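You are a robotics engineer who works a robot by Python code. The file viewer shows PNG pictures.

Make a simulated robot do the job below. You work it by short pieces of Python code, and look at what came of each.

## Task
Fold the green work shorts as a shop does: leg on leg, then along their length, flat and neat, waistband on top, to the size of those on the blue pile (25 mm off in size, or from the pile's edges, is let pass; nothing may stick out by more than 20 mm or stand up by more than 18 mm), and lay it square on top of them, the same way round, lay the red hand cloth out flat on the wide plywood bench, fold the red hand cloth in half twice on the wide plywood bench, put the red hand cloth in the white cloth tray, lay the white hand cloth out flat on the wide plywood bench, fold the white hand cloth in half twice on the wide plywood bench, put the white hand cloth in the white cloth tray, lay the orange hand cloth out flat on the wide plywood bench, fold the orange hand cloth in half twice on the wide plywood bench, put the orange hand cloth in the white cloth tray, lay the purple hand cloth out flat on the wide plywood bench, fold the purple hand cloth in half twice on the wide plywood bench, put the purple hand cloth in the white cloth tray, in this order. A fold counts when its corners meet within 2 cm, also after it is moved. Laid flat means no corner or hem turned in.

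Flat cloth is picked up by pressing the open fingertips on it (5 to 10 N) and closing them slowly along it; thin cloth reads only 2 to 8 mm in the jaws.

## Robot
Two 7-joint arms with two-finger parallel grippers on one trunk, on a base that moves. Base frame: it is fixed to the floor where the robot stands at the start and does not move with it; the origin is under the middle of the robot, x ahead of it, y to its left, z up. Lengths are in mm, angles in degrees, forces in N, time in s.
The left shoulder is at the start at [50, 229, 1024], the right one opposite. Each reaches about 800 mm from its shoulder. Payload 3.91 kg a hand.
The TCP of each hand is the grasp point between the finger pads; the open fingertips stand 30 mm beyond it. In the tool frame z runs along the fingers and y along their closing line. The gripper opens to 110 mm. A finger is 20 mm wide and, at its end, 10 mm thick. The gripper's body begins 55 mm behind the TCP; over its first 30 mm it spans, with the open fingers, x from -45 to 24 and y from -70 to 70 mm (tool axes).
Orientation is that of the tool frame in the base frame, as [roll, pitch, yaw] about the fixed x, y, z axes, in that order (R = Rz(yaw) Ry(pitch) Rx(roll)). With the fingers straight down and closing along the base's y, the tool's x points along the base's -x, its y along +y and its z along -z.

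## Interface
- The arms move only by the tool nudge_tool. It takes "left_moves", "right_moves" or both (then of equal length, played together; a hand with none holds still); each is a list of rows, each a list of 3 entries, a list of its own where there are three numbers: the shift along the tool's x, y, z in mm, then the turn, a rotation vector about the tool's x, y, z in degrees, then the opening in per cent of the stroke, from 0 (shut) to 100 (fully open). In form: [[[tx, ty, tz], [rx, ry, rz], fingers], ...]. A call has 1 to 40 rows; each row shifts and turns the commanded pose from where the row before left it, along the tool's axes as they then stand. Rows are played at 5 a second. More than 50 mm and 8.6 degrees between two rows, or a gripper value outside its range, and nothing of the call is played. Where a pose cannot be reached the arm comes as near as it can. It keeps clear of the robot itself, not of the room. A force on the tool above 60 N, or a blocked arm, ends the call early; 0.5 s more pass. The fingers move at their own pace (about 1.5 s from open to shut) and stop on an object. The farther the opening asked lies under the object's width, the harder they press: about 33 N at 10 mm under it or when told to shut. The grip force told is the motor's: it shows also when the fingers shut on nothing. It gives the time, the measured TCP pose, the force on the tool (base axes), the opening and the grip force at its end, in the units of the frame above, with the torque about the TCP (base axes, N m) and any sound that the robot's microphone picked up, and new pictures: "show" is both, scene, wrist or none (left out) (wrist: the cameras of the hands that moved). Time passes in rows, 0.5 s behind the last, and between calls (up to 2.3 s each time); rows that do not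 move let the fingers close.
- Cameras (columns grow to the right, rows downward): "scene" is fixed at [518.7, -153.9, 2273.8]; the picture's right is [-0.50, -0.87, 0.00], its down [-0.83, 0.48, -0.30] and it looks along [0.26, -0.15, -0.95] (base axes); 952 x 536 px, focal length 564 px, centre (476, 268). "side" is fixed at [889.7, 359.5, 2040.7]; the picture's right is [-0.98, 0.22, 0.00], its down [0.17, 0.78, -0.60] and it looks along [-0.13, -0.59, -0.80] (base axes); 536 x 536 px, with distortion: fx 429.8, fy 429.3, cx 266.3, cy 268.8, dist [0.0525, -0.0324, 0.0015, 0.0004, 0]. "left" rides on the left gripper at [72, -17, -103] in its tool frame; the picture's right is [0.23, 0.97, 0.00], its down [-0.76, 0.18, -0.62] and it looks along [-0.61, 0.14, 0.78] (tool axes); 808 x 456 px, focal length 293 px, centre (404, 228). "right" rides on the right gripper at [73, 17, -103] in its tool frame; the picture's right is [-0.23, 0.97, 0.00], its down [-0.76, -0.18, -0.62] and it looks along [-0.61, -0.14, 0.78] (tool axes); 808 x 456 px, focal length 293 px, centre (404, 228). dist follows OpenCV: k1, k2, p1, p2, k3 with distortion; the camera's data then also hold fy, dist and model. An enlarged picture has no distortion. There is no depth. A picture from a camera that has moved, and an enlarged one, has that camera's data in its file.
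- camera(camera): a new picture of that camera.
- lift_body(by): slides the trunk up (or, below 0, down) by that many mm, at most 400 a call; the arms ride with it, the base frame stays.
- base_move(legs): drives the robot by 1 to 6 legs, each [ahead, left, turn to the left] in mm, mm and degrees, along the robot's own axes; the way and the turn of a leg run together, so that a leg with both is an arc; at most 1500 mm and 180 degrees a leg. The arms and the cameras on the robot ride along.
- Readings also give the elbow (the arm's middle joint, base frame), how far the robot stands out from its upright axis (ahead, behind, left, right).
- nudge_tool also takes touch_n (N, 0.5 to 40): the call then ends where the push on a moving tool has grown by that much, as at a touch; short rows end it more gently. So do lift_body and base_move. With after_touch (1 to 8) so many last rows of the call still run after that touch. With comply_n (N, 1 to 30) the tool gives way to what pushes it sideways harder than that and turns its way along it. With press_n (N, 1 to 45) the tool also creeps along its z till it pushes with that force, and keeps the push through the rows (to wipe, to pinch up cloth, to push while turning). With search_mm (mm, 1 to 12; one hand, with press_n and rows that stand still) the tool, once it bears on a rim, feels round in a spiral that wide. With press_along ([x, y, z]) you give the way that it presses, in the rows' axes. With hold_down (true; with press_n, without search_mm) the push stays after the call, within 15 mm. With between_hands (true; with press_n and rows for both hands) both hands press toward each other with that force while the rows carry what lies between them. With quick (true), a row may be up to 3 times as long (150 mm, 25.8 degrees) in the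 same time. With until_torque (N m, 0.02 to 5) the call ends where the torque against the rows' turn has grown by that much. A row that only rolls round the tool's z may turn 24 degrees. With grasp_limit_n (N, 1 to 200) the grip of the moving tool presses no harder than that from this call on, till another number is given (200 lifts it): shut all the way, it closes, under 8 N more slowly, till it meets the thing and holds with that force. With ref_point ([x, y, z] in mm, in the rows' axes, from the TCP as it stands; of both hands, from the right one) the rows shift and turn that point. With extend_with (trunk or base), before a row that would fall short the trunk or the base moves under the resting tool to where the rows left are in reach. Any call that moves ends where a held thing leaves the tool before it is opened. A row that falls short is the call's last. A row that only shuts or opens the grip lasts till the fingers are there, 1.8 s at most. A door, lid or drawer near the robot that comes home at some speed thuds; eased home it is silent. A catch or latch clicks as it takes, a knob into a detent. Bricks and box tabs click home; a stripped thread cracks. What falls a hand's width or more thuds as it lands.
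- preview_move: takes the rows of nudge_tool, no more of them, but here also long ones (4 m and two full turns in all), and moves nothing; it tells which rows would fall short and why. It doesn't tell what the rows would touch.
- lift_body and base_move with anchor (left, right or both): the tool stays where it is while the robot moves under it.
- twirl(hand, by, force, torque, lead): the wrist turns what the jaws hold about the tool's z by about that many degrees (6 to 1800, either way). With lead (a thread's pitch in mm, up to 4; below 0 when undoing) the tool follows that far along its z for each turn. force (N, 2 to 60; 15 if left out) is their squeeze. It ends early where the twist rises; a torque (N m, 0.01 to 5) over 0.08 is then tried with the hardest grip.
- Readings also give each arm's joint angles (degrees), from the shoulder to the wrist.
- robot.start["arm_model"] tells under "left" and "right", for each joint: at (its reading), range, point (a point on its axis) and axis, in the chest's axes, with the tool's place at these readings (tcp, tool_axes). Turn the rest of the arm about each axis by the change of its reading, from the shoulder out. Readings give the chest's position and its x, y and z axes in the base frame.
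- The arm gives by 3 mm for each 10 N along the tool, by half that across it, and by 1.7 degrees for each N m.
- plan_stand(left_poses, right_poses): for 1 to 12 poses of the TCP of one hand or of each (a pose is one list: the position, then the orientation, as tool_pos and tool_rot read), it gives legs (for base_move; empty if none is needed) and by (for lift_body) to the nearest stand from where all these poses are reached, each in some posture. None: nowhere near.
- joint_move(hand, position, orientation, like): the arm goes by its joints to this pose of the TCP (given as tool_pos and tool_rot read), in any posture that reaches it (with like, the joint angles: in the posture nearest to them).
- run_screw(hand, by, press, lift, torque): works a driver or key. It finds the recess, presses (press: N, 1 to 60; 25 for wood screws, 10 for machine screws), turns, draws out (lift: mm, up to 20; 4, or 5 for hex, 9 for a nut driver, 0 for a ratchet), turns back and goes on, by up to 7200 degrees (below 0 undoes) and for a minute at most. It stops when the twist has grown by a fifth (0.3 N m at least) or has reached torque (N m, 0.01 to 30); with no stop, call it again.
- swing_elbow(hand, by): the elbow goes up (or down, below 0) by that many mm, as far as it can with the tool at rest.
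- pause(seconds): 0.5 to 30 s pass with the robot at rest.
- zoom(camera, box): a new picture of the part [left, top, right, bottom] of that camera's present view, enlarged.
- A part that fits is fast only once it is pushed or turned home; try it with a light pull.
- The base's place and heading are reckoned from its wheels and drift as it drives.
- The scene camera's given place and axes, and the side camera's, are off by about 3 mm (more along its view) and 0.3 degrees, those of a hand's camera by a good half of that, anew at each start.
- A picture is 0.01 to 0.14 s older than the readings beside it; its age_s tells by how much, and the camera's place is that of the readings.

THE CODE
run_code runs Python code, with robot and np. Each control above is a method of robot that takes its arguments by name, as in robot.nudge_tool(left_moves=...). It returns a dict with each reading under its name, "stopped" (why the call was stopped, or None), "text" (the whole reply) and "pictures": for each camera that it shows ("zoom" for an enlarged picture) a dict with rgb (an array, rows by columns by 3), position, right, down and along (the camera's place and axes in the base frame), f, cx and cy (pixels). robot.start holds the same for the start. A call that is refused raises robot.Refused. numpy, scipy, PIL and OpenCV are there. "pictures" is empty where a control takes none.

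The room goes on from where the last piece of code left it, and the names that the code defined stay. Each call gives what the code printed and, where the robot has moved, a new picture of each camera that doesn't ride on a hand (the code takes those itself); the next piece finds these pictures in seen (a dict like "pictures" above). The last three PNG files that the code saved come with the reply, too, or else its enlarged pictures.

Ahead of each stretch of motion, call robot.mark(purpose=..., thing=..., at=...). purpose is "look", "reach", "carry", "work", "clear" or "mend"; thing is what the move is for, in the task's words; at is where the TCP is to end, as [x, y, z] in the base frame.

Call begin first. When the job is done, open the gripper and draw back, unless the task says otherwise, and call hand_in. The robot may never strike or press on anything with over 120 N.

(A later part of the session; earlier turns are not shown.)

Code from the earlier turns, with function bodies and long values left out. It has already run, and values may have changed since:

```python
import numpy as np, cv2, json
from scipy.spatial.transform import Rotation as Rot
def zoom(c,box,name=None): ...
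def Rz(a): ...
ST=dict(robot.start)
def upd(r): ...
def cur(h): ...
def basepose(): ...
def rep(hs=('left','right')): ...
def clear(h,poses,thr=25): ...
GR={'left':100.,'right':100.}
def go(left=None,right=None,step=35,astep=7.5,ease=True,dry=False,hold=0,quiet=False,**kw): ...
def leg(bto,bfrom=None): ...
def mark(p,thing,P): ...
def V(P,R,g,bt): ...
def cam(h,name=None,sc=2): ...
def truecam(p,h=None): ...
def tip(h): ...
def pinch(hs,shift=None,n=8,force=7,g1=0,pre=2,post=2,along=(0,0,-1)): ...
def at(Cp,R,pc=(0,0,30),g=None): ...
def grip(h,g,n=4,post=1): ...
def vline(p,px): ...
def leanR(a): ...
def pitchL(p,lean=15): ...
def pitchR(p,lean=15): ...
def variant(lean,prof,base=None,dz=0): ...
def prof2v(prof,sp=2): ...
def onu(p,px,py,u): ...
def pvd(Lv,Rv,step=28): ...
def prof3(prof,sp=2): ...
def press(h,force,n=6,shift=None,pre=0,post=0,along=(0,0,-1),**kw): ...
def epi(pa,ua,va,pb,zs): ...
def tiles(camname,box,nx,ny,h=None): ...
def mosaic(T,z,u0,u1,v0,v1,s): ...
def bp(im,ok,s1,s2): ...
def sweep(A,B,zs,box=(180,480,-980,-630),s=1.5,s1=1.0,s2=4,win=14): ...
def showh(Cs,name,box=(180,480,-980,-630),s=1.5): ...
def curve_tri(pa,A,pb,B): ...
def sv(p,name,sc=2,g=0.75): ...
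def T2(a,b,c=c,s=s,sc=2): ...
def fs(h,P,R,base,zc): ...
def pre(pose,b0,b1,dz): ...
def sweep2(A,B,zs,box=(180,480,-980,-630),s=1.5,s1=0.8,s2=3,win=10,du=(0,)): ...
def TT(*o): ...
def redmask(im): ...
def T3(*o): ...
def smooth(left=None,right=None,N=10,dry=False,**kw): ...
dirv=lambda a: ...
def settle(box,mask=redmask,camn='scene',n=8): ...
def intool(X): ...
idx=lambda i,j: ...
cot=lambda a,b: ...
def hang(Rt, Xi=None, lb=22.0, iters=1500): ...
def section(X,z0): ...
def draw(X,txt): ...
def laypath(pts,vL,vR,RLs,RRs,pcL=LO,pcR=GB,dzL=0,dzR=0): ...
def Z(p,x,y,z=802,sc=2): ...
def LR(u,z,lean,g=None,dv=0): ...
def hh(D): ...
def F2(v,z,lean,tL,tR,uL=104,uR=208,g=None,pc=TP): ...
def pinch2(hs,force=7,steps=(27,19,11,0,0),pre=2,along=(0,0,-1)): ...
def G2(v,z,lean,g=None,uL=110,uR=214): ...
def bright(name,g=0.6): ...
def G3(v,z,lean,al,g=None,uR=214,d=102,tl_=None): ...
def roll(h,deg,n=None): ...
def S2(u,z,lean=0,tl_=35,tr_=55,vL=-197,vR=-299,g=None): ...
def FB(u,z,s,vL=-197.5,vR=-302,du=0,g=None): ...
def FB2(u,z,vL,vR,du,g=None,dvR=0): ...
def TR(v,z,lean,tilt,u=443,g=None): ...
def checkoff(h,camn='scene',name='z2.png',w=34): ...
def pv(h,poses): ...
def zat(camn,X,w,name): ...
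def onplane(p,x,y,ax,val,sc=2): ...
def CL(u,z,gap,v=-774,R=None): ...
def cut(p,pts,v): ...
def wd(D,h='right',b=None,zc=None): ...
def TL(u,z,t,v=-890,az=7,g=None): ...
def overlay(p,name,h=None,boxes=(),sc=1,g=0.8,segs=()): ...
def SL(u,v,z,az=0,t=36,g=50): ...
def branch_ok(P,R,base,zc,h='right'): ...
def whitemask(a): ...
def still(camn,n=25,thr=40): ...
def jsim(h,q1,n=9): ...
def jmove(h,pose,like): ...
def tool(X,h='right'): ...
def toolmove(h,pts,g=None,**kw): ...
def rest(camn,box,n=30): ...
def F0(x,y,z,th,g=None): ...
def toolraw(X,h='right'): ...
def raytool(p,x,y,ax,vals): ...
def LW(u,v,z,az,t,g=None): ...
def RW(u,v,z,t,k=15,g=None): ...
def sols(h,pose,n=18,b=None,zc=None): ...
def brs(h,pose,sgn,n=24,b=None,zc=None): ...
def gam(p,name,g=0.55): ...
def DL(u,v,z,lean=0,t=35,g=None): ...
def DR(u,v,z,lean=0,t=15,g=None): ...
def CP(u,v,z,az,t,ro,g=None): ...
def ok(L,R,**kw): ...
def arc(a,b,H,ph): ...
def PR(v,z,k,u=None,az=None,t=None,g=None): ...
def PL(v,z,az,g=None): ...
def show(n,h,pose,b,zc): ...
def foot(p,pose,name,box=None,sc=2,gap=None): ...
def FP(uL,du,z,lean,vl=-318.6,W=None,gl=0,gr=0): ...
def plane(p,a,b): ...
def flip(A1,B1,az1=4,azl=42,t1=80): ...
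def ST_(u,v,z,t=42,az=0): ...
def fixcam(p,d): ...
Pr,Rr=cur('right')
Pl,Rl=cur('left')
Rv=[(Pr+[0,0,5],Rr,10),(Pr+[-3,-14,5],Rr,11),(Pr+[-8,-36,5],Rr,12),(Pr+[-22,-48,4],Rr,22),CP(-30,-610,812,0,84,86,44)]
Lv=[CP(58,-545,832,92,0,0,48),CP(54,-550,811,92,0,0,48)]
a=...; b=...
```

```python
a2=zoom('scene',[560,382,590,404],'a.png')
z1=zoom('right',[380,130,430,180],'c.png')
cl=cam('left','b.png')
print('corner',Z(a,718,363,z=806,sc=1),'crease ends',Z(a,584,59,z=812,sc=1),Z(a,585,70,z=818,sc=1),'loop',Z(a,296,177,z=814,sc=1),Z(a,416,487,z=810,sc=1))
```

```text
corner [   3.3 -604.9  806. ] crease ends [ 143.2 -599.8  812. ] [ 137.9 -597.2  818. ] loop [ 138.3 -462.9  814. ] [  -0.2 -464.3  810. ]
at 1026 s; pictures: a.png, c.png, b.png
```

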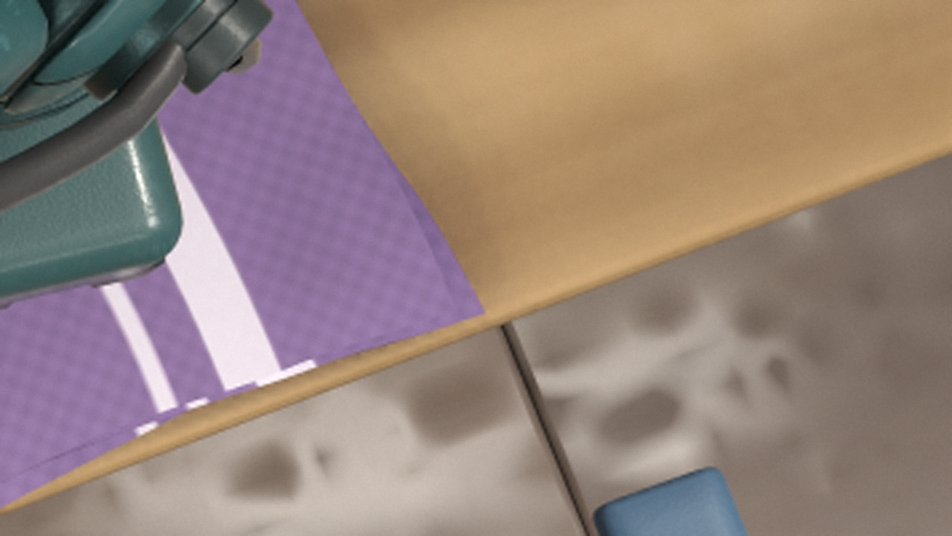

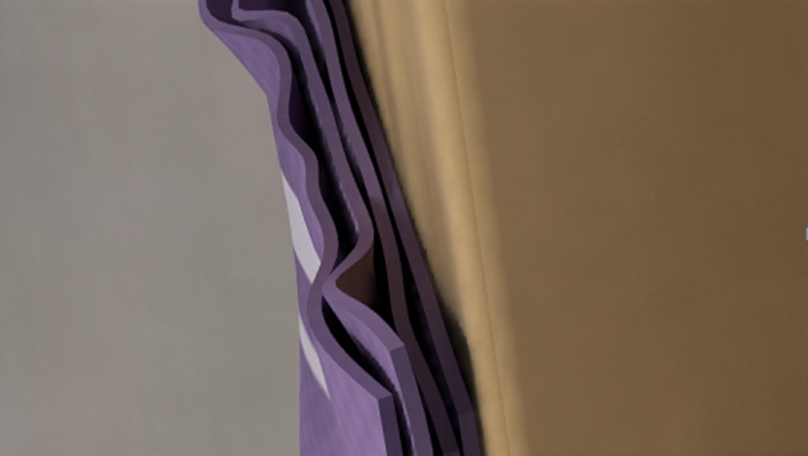

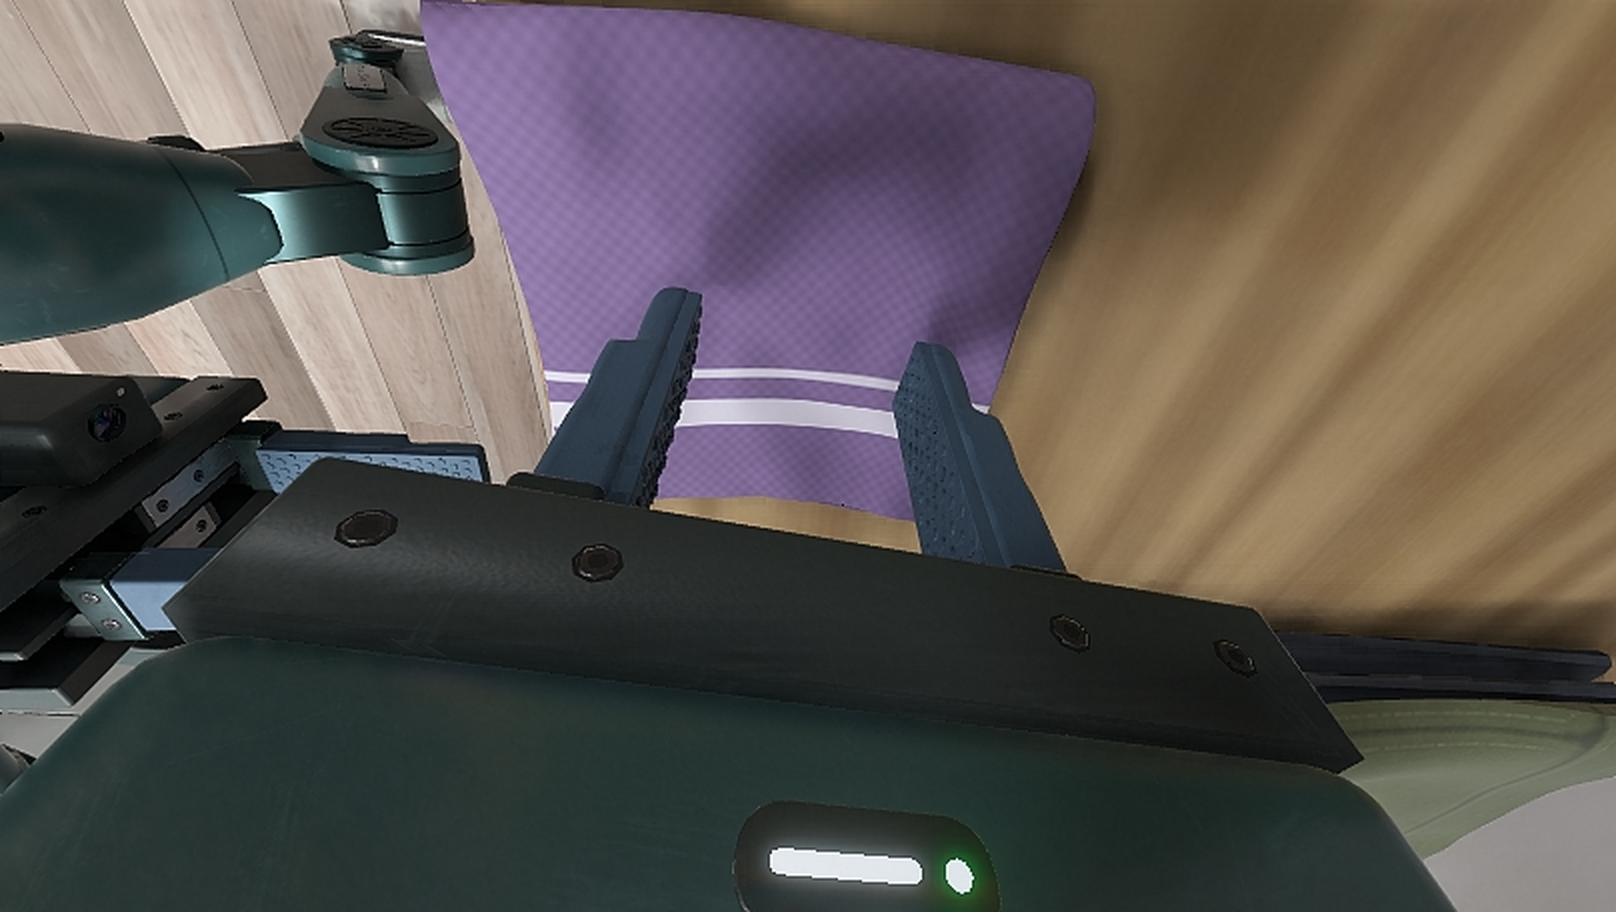

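```python
mark('reach','purple hand cloth',(58,-527,835))
P_,R_=cur('left')
r=go([(P_+[-2,-2,-18],R_,48)],None,step=10,quiet=True)
P_,R_=cur('left');n=5
z0=[[0,0,0],[0,0,0],48]
rows=[[(R_.T@np.array([-28,0,0.])/n).round(3).tolist(),[0,0,0],48]]*n
r=upd(robot.nudge_tool(left_moves=[z0]*2+rows+[z0],press_n=3.5));rep(['left']);print(tip('left'))
z1=zoom('right',[340,95,470,265],'c.png')
a=zoom('scene',[495,345,595,435],'a.png')
b=zoom('side',[285,270,360,345],'b.png')
```

```text
{"left joints allow a turn about the tool's z of": [320.0, -30.0]}
t 1029.0 stopped None base [-400.2 -475.    -0.1] chest z 1129.9
  left [  58.  -528.   833.7] [84.6  0.2 -0. ] w 51.8 gf 0.1 F [1.1 0.1 4. ] q [ 103.   -3. -129.   80.  -66.   55.  155.] elb [ -46. -277. 1188.]
[  58.1 -528.   803.7]
at 1029 s; pictures: scene, side, c.png, a.png, b.png
```

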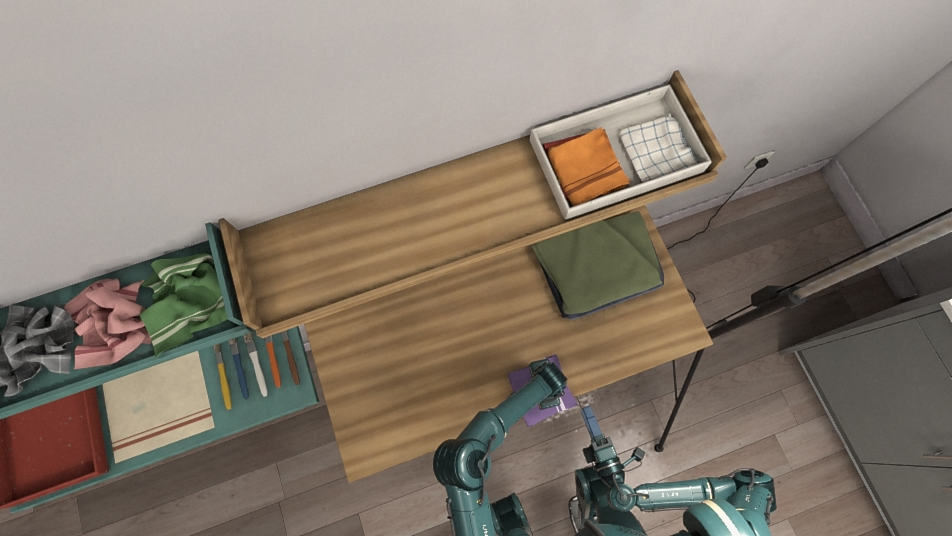

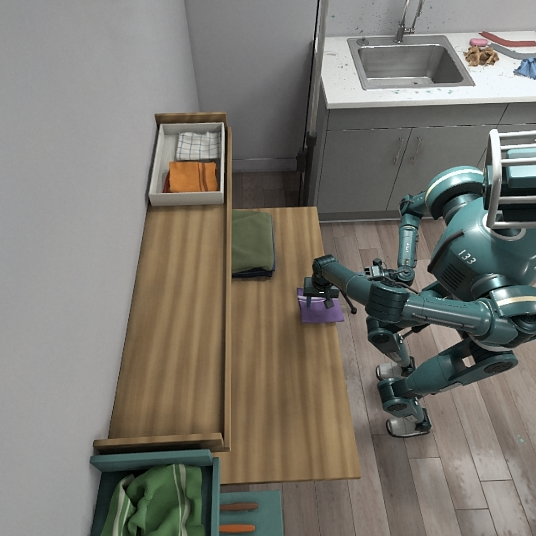

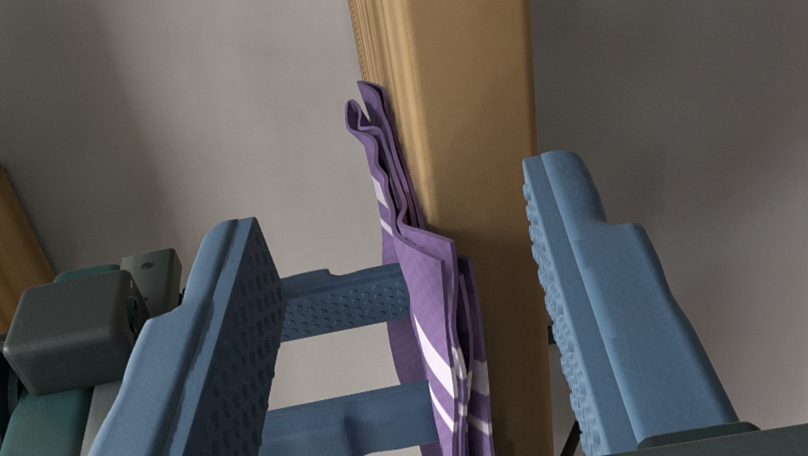

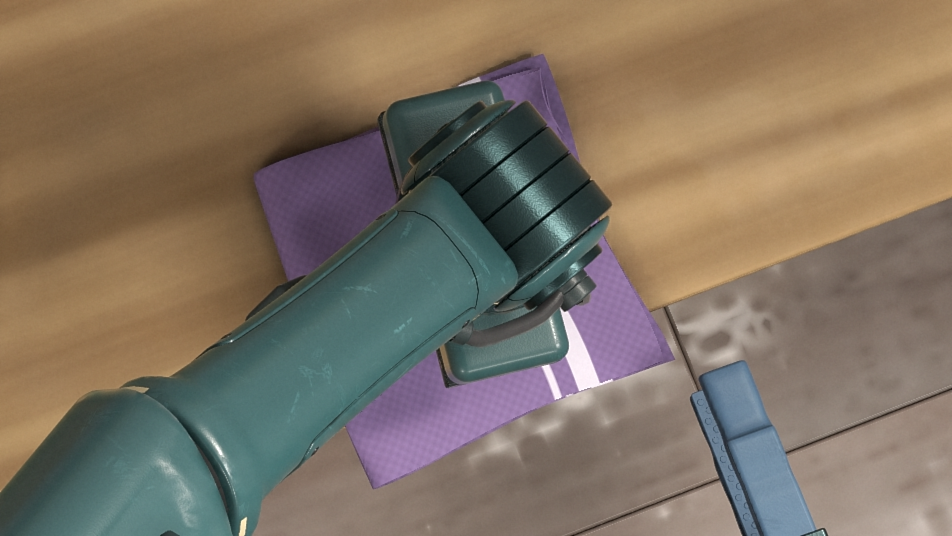

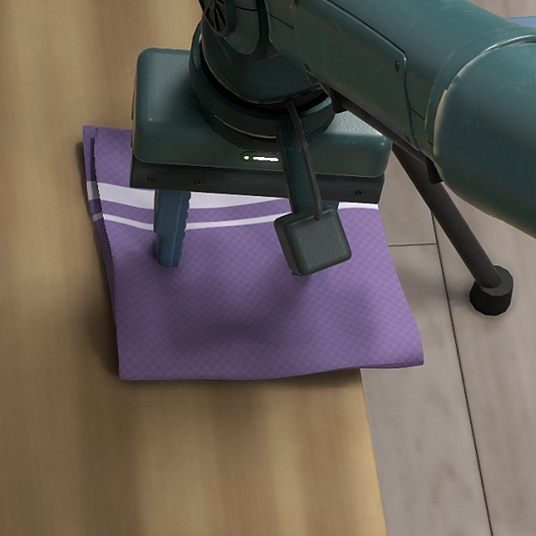

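```python
print('corner',Z(a,675,359,z=806,sc=1),'front edge',Z(a,600,384,z=806,sc=1),Z(a,500,428,z=806,sc=1),Z(a,374,489,z=806,sc=1))
print('crease ends',Z(a,542,54,z=812,sc=1),Z(a,540,68,z=818,sc=1))
P_,R_=cur('right');print('upper finger tip told',(P_+R_@[10,-34,30]).round(1),(P_+R_@[-10,-34,30]).round(1),'scene',Z(a,745,361,z=845,sc=1),Z(a,699,377,z=845,sc=1))
a=zoom('scene',[590,90,720,200],'a.png')
b=zoom('side',[155,115,240,200],'b.png')
```

```text
corner [ -20.5 -602.4  806. ] front edge [ -19.  -568.4  806. ] [ -21.2 -521.6  806. ] [ -26.  -462.4  806. ]
crease ends [ 118.4 -597.8  812. ] [ 112.6 -593.6  818. ]
upper finger tip told [ -26.2 -617.9  844.9] [ -26.3 -598.   843.4] scene [ -31.1 -622.   845. ] [ -30.5 -601.6  845. ]
at 1029 s; pictures: a.png, b.png
```

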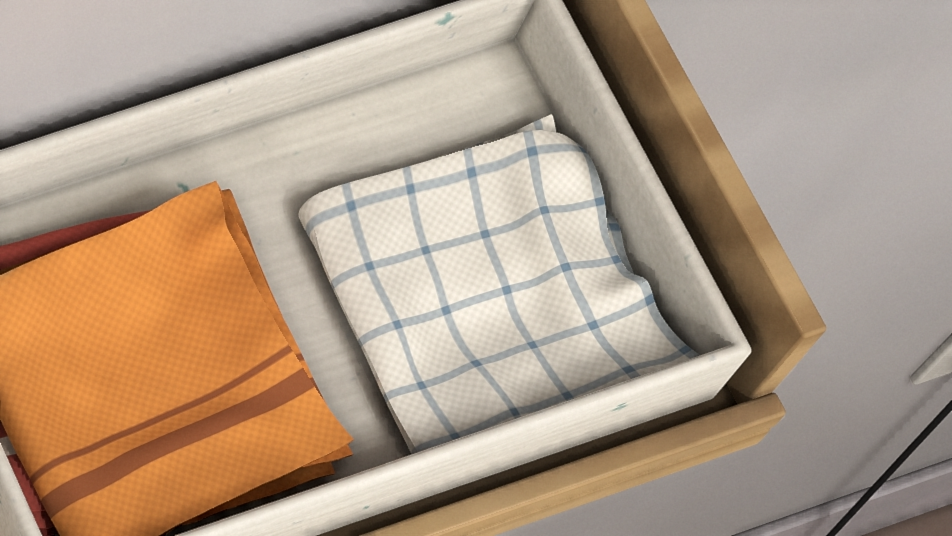

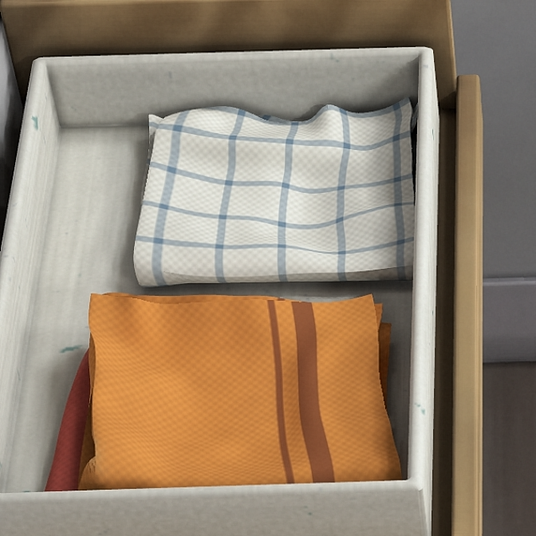

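```python
a=zoom('scene',[660,108,700,148],'a.png')
b=zoom('side',[174,124,204,154],'b.png')
b2=zoom('side',[200,120,230,150],'c.png')
```

```text
at 1029 s; pictures: a.png, b.png, c.png
```

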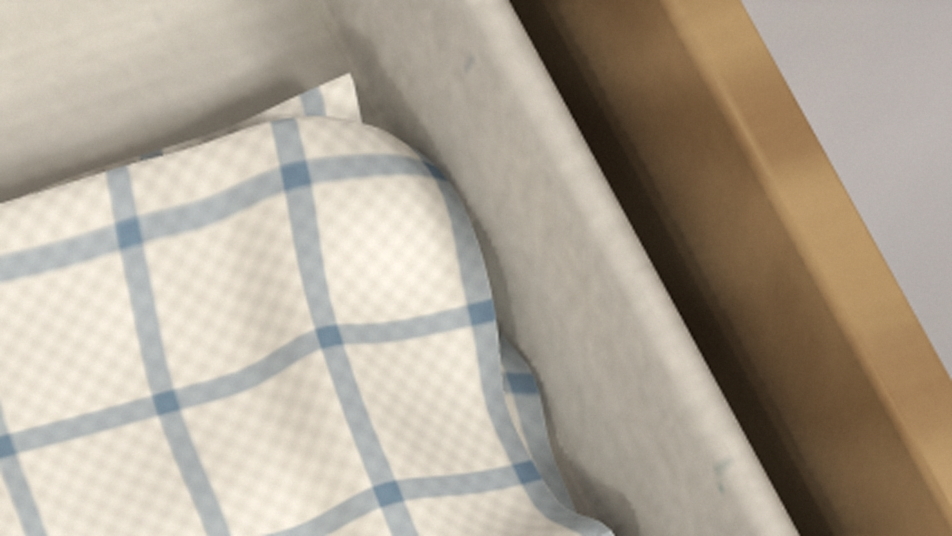

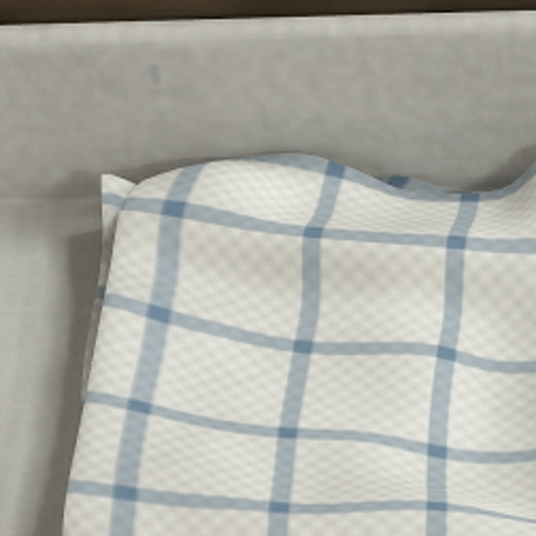

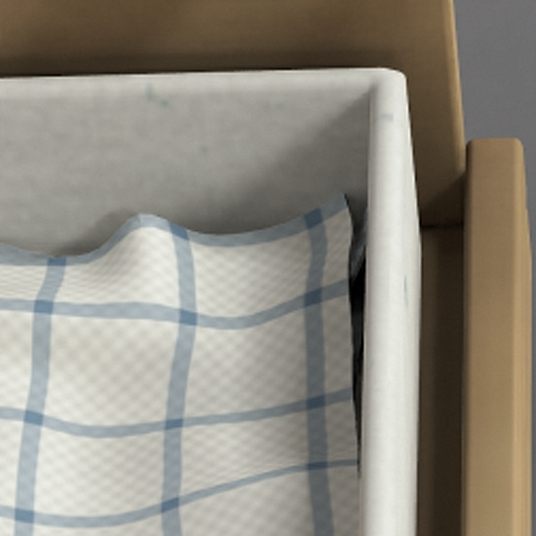

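```python
Rv=[CP(-16,-580,804,0,85,88,42),CP(-6,-548,802,0,86,90,38),CP(1,-543,802.5,0,86,90,30)]
if ok(None,Rv,step=[20,18,7]):
    mark('reach','purple hand cloth',(-29,-543,804))
    r=go(None,Rv,step=[20,18,7])
    if not r['stopped']:
        r=upd(robot.nudge_tool(right_moves=[[[0,0,0],[0,0,0],g_] for g_ in (16,0,0)]));GR['right']=0;rep(['right'])
    z1=zoom('right',[320,45,490,245],'c.png')
    a=zoom('scene',[495,345,595,435],'a.png')
```

```text
rows 7 {'right': {('fing', 'bench'): (0, 6)}}
every row is in reach
{"right joints allow a turn about the tool's z of": [50.0, -200.0]}
t 1031.1 stopped None base [-400.2 -475.    -0.1] chest z 1129.9
  right [ -28.7 -542.7  804.8] [ 0.  85.9 90. ] w 32.2 gf 0.1 F [-0.4 -0.1  0.5] q [  7.  25. -73. 111. -72. -74.   0.] elb [-308. -819.  844.]
t 1032.3 stopped None base [-400.2 -475.    -0.1] chest z 1130.0
  right [ -28.8 -542.7  805.8] [-0.1 86.1 90. ] w 4.1 gf 33.1 F [-0.3 -0.2  3.2] q [  7.  25. -73. 111. -72. -74.   0.] elb [-308. -819.  844.]
at 1032 s; pictures: scene, side, c.png, a.png
```

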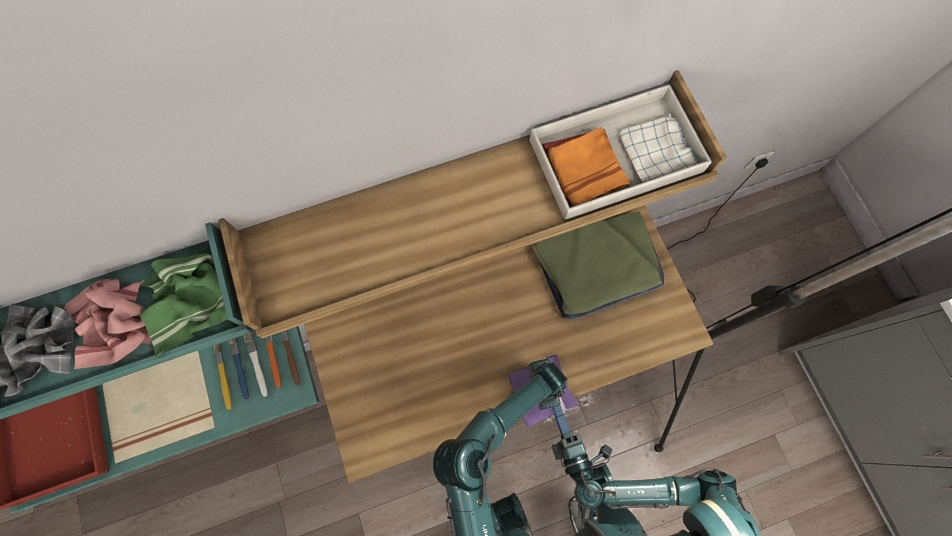

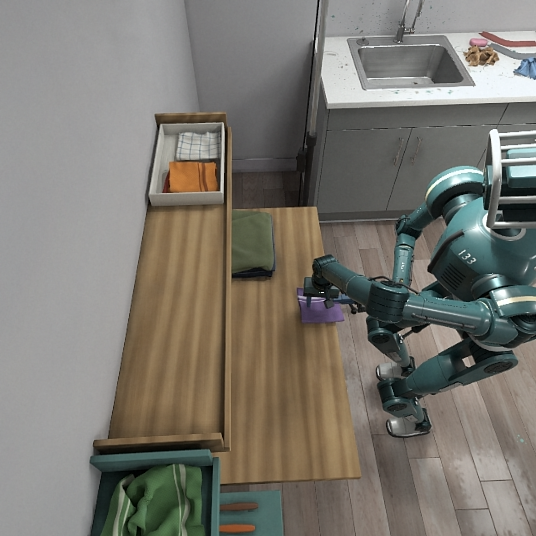

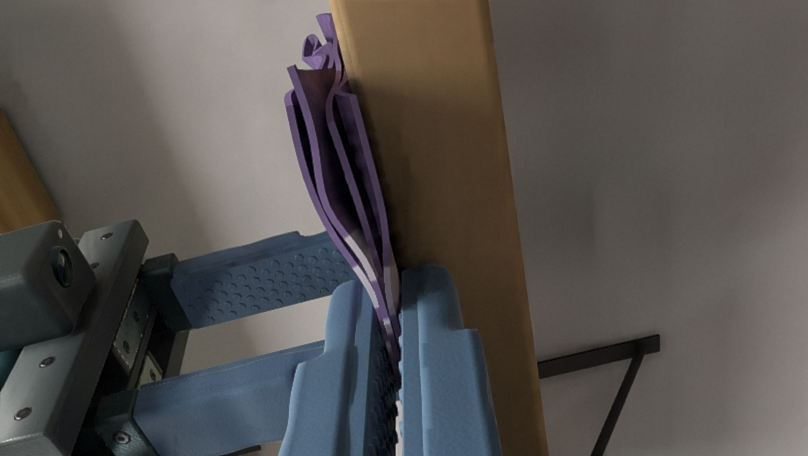

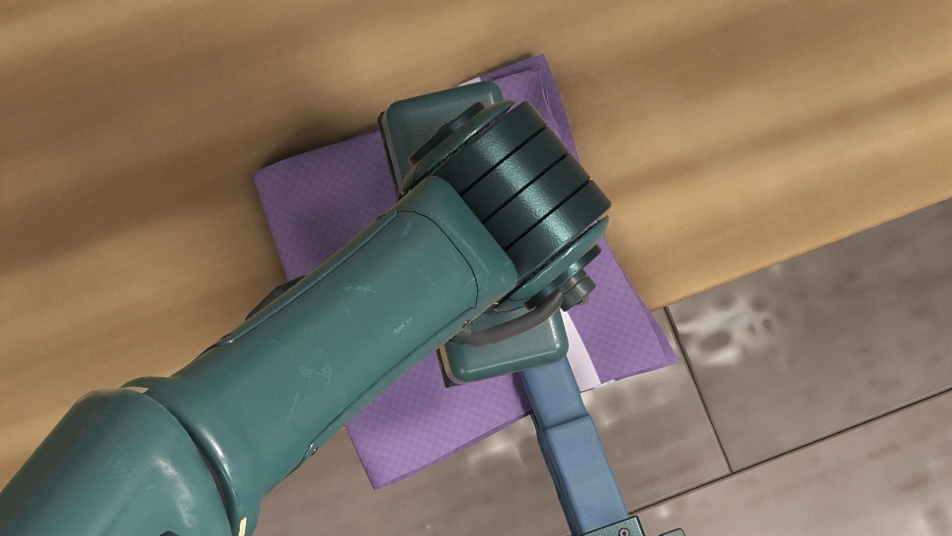

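```python
Pr,Rr=cur('right');Pl,Rl=cur('left')
Lv=[(Pl+[2,6,32],Rl,48),CP(80,-455,900,60,6,0,44),CP(100,-385,985,30,16,0,40),CP(108,-355,1050,0,26,0,36),CP(110,-347,1090,-18,32,0,34),CP(110,-345,1110,-27,35,0,32),CP(110,-345,1120,-30,36,0,30)]
Rv=[(Pr+[0,0,1],Rr,0),CP(12,-543,850,1,84,90),CP(75,-552,925,3,80,90),CP(150,-600,1010,8,75,90),CP(180,-725,1090,12,70,90),CP(178,-835,1160,12,66,90),CP(172,-878,1205,10,63,90)]
stp=[16,26,28,30,36,36,28]
D=go(Lv,Rv,step=stp,dry=True);print(hh(D))
if ok(Lv,Rv,step=stp) and min(hh(D))>25:
    mark('carry','purple hand cloth',(385,-900,1225))
    r=go(Lv,Rv,step=stp)
    if not r['stopped']:
        r=upd(robot.lift_body(by=1279-ST['chest position'][2]));rep()
    cr=cam('right','c.png')
    a=zat('scene',tip('right')+[0,0,-50],55,'a.png')
    b=zat('side',tip('right')+[0,0,-50],40,'b.png')
```

```text
rows 26 {'left': {('fing', 'bench'): (9, 0)}, 'right': {('fing', 'bench'): (-1, 0)}}
every row is in reach
[19, 21, 32, 47, 68, 81, 89, 103, 103, 97, 88, 77, 88, 107, 124, 152, 187, 223, 258, 291, 326, 360, 389, 411, 428, 434]
rows 26 {'left': {('fing', 'bench'): (9, 0)}, 'right': {('fing', 'bench'): (-1, 0)}}
every row is in reach
at 1032 s; pictures: scene, side
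```

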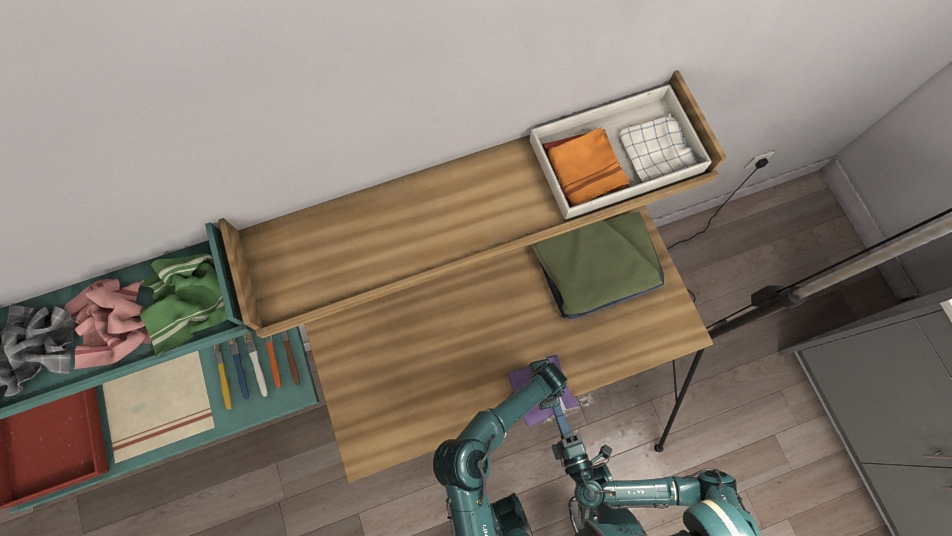

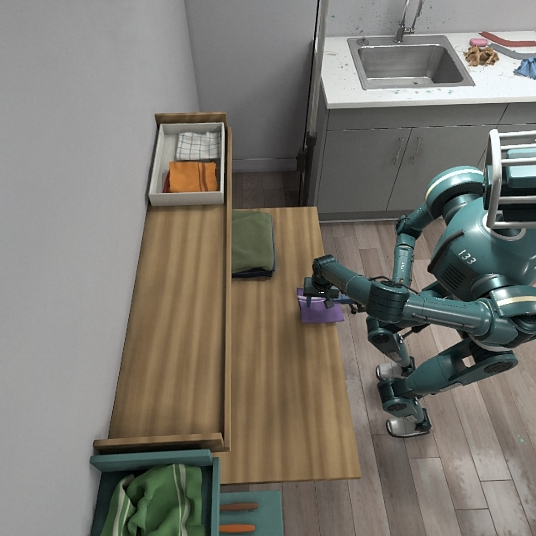

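```python
mark('carry','purple hand cloth',(385,-900,1225))
r=go(Lv,Rv,step=stp)
if not r['stopped']:
    r=upd(robot.lift_body(by=1279-ST['chest position'][2]));rep()
cr=cam('right','c.png')
seen['scene']=robot.camera(camera='scene')['pictures']['scene']
a=zat('scene',tip('right')+[0,0,-50],75,'a.png')
b=zat('side',tip('right')+[0,0,-50],45,'b.png')
```

```text
{"left joints allow a turn about the tool's z of": [200.0, -150.0], "right joints allow a turn about the tool's z of": [290.0, -90.0]}
t 1038.0 stopped None base [-400.2 -475.    -0.1] chest z 1130.2
  left [  95.2 -335.9 1142. ] [-30.6  35.9  -0.4] w 33.4 gf 0.1 F [-0.9 -0.1 -1.1] q [ 134.   49. -113.  110.  -77.   60.   29.] elb [-189.  -23. 1275.]
  right [ 146.2 -882.5 1216.5] [ 9.8 63.2 90. ] w 4.1 gf 32.5 F [-0.4 -0.3  0.4] q [ 65.  65. -22. 101.  70. -74. -77.] elb [-216. -982. 1088.]
t 1040.6 stopped None base [-400.2 -475.    -0.1] chest z 1279.2
  left [  95.7 -336.1 1290.1] [-30.5  35.9  -0.4] w 33.4 gf 0.1 F [-0.4 -0.1 -1.2] q [ 134.   49. -113.  110.  -77.   60.   29.] elb [-189.  -23. 1423.]
  right [ 147.1 -883.2 1364.6] [ 9.8 63.2 90. ] w 4.1 gf 32.9 F [-0.6 -0.2  0.3] q [ 65.  65. -22. 101.  70. -74. -77.] elb [-216. -982. 1237.]
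at 1042 s; pictures: scene, side, c.png, a.png, b.png
```

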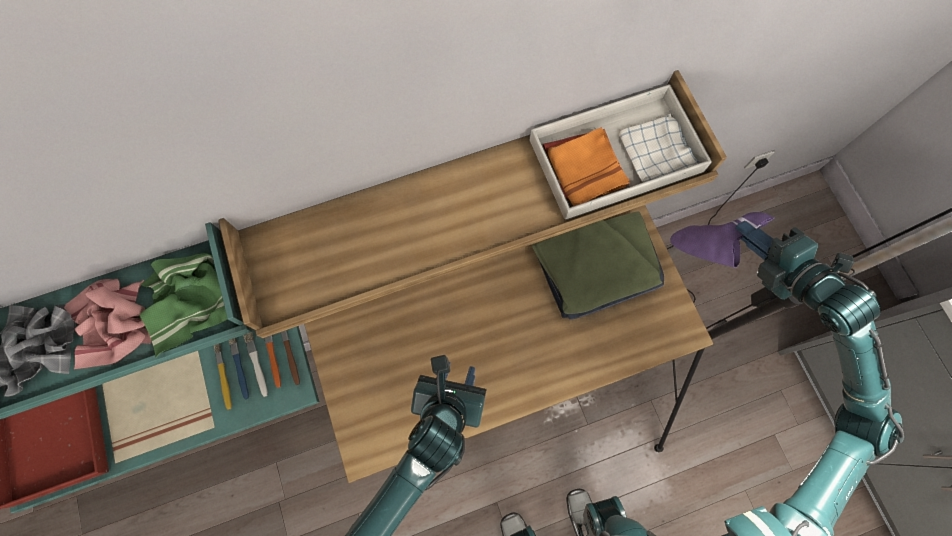

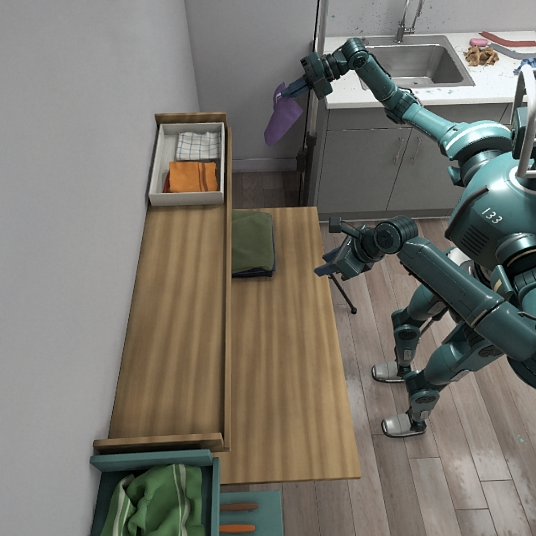

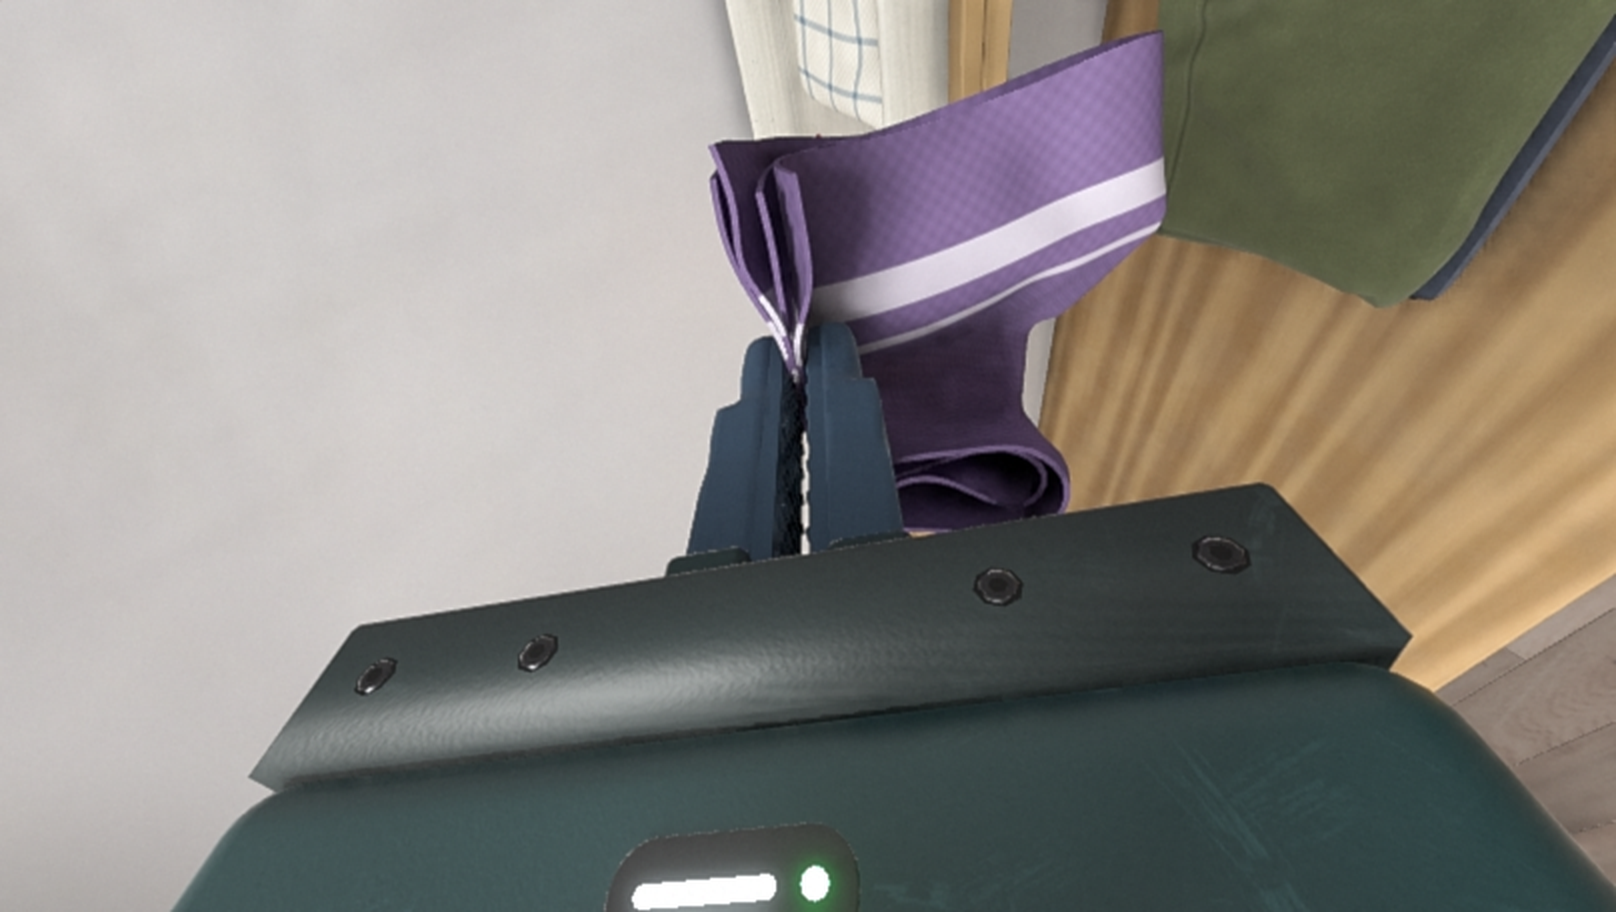

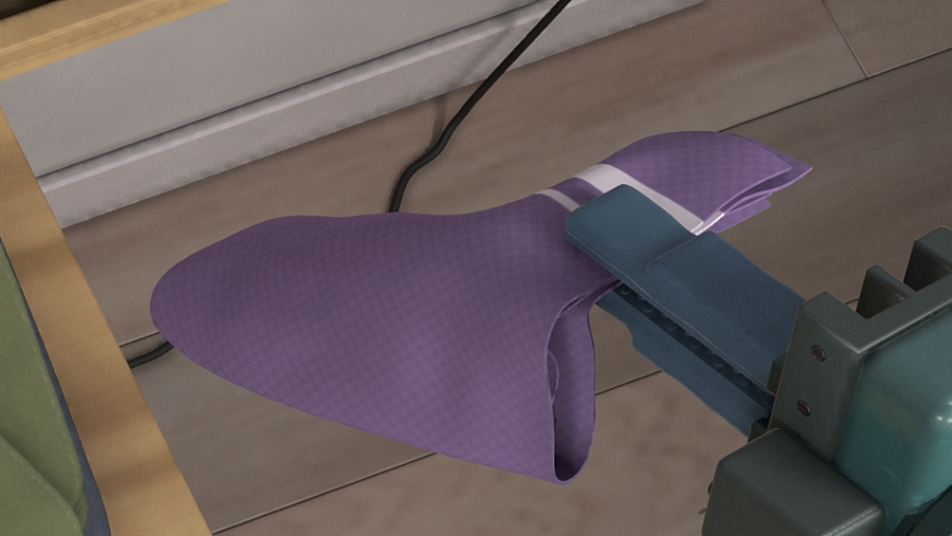

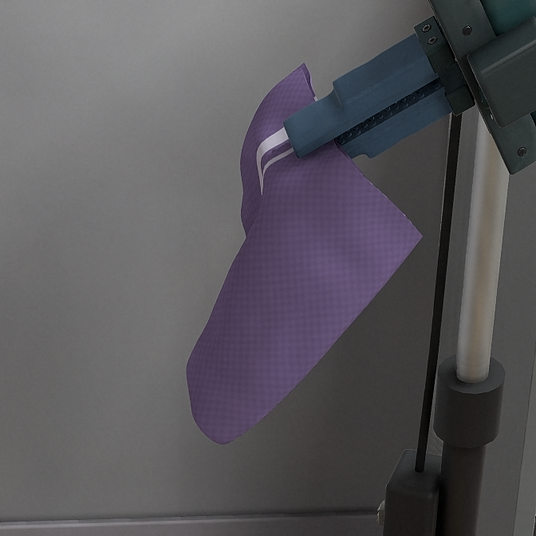

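```python
ctr=truecam(cr,'right');t=tip('right');print(t)
ft=T3((a,592,203,1),(b,290,143,1));print('upper fingertip',ft,(cur('right')[0]+cur('right')[1]@[0,-10,30]).round(1))
for nm,pa,pb in (('loop front',(565,483),(421,237)),('loop rear',(153,312),(222,442)),('corner',(812,168),(305,64))):
    X,e=T3((a,*pa,1),(b,*pb,1));print(nm,X,e,(X-t).round())
print('rear right',[ (Z(ctr,1161,32,z=z,sc=2)-t).round() for z in (1230,1245,1260,1275)])
print('loop front by hand cam',T3((ctr,1068,490,2),(a,565,483,1)))
```

```text
[ 173.5 -878.7 1351.1]
upper fingertip (array([ 165.4, -878.6, 1367.8]), [1.1, 1.1]) [ 178.  -877.9 1360. ]
loop front [ 102.2 -855.3 1330.7] [0.2, 0.2] [-71.  23. -20.]
loop rear [ 201.6 -805.6 1254.1] [2.0, 2.0] [ 28.  73. -97.]
corner [ 153.6 -936.1 1374.1] [0.2, 0.2] [-20. -57.  23.]
rear right [array([  11.,  -41., -121.]), array([   0.,  -46., -106.]), array([-11., -50., -91.]), array([-22., -55., -76.])]
loop front by hand cam (array([ 108. , -863. , 1320.4]), [4.4, 4.4])
at 1042 s; pictures: none, as the robot has not moved
```

```python
bt=(-256,-530,0)
for az,t,P in [(20,66,(508,-892,1318)),(18,66,(508,-892,1290)),(10,60,(450,-895,1255)),(3,52,(398,-901,1202))]:
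    pose=CP(*P,az,t,90);print(az,t,P,wd({'right':[pose]},'right',b=np.array(bt,float)),clear('right',[(pose[0]+[-9,-5,8],pose[1],0)]),brs('right',pose,-1,b=np.array(bt,float))[::3])
```

```text
20 66 (508, -892, 1318) [576] {} [(0, [80, 21, 4, 46, 39, -72, -124]), (45, [86, 37, -41, 46, 76, -57, -114]), (90, [106, 43, -96, 46, 120, -39, -117])]
18 66 (508, -892, 1290) [567] {} [(0, [74, 20, 6, 51, 37, -70, -122]), (45, [80, 38, -38, 51, 72, -55, -109]), (90, [103, 45, -95, 51, 114, -35, -111])]
10 60 (450, -895, 1255) [505] {} [(0, [61, 18, 9, 76, 26, -83, -109]), (45, [66, 44, -30, 76, 55, -65, -88]), (90, [104, 57, -96, 76, 83, -39, -75])]
3 52 (398, -901, 1202) [460] {('fing', 'trayF'): (13, 0)} [(0, [52, 15, 12, 90, 17, -93, -103]), (45, [55, 46, -23, 90, 47, -76, -76]), (90, [102, 63, -95, 90, 70, -48, -58])]
at 1042 s; pictures: none, as the robot has not moved
```

```python
mark('carry','purple hand cloth',(385,-900,1225))
r=upd(robot.base_move(legs=[leg((-256,-525,0))]));print(r['stopped'],basepose(),tip('right'))
if not r['stopped']:
    Rv=[CP(400,-905,1350,13,64,90),CP(470,-893,1335,17,66,90),CP(502,-890,1316,20,66,90)]
    if ok(None,Rv,step=[26,20,12]):
        r=go(None,Rv,step=[26,20,12])
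cr=cam('right','c.png')
a=zoom('scene',[590,80,730,200],'a.png')
b=zoom('side',[140,85,240,185],'b.png')
```

```text
None [-256.3 -524.7    0.1] [ 318.6 -926.  1351.7]
rows 12 {'right': {}}
every row is in reach
{"right joints allow a turn about the tool's z of": [330.0, -60.0]}
t 1046.9 stopped None base [-256.1 -524.7    0.1] chest z 1279.1
  right [ 477.  -899.4 1327.7] [19.7 66.  90. ] w 4.1 gf 33.4 F [-0.6 -0.1  0.2] q [  80.   36.  -31.   52.   67.  -61. -111.] elb [  55. -926. 1253.]
at 1048 s; pictures: scene, side, c.png, a.png, b.png
```

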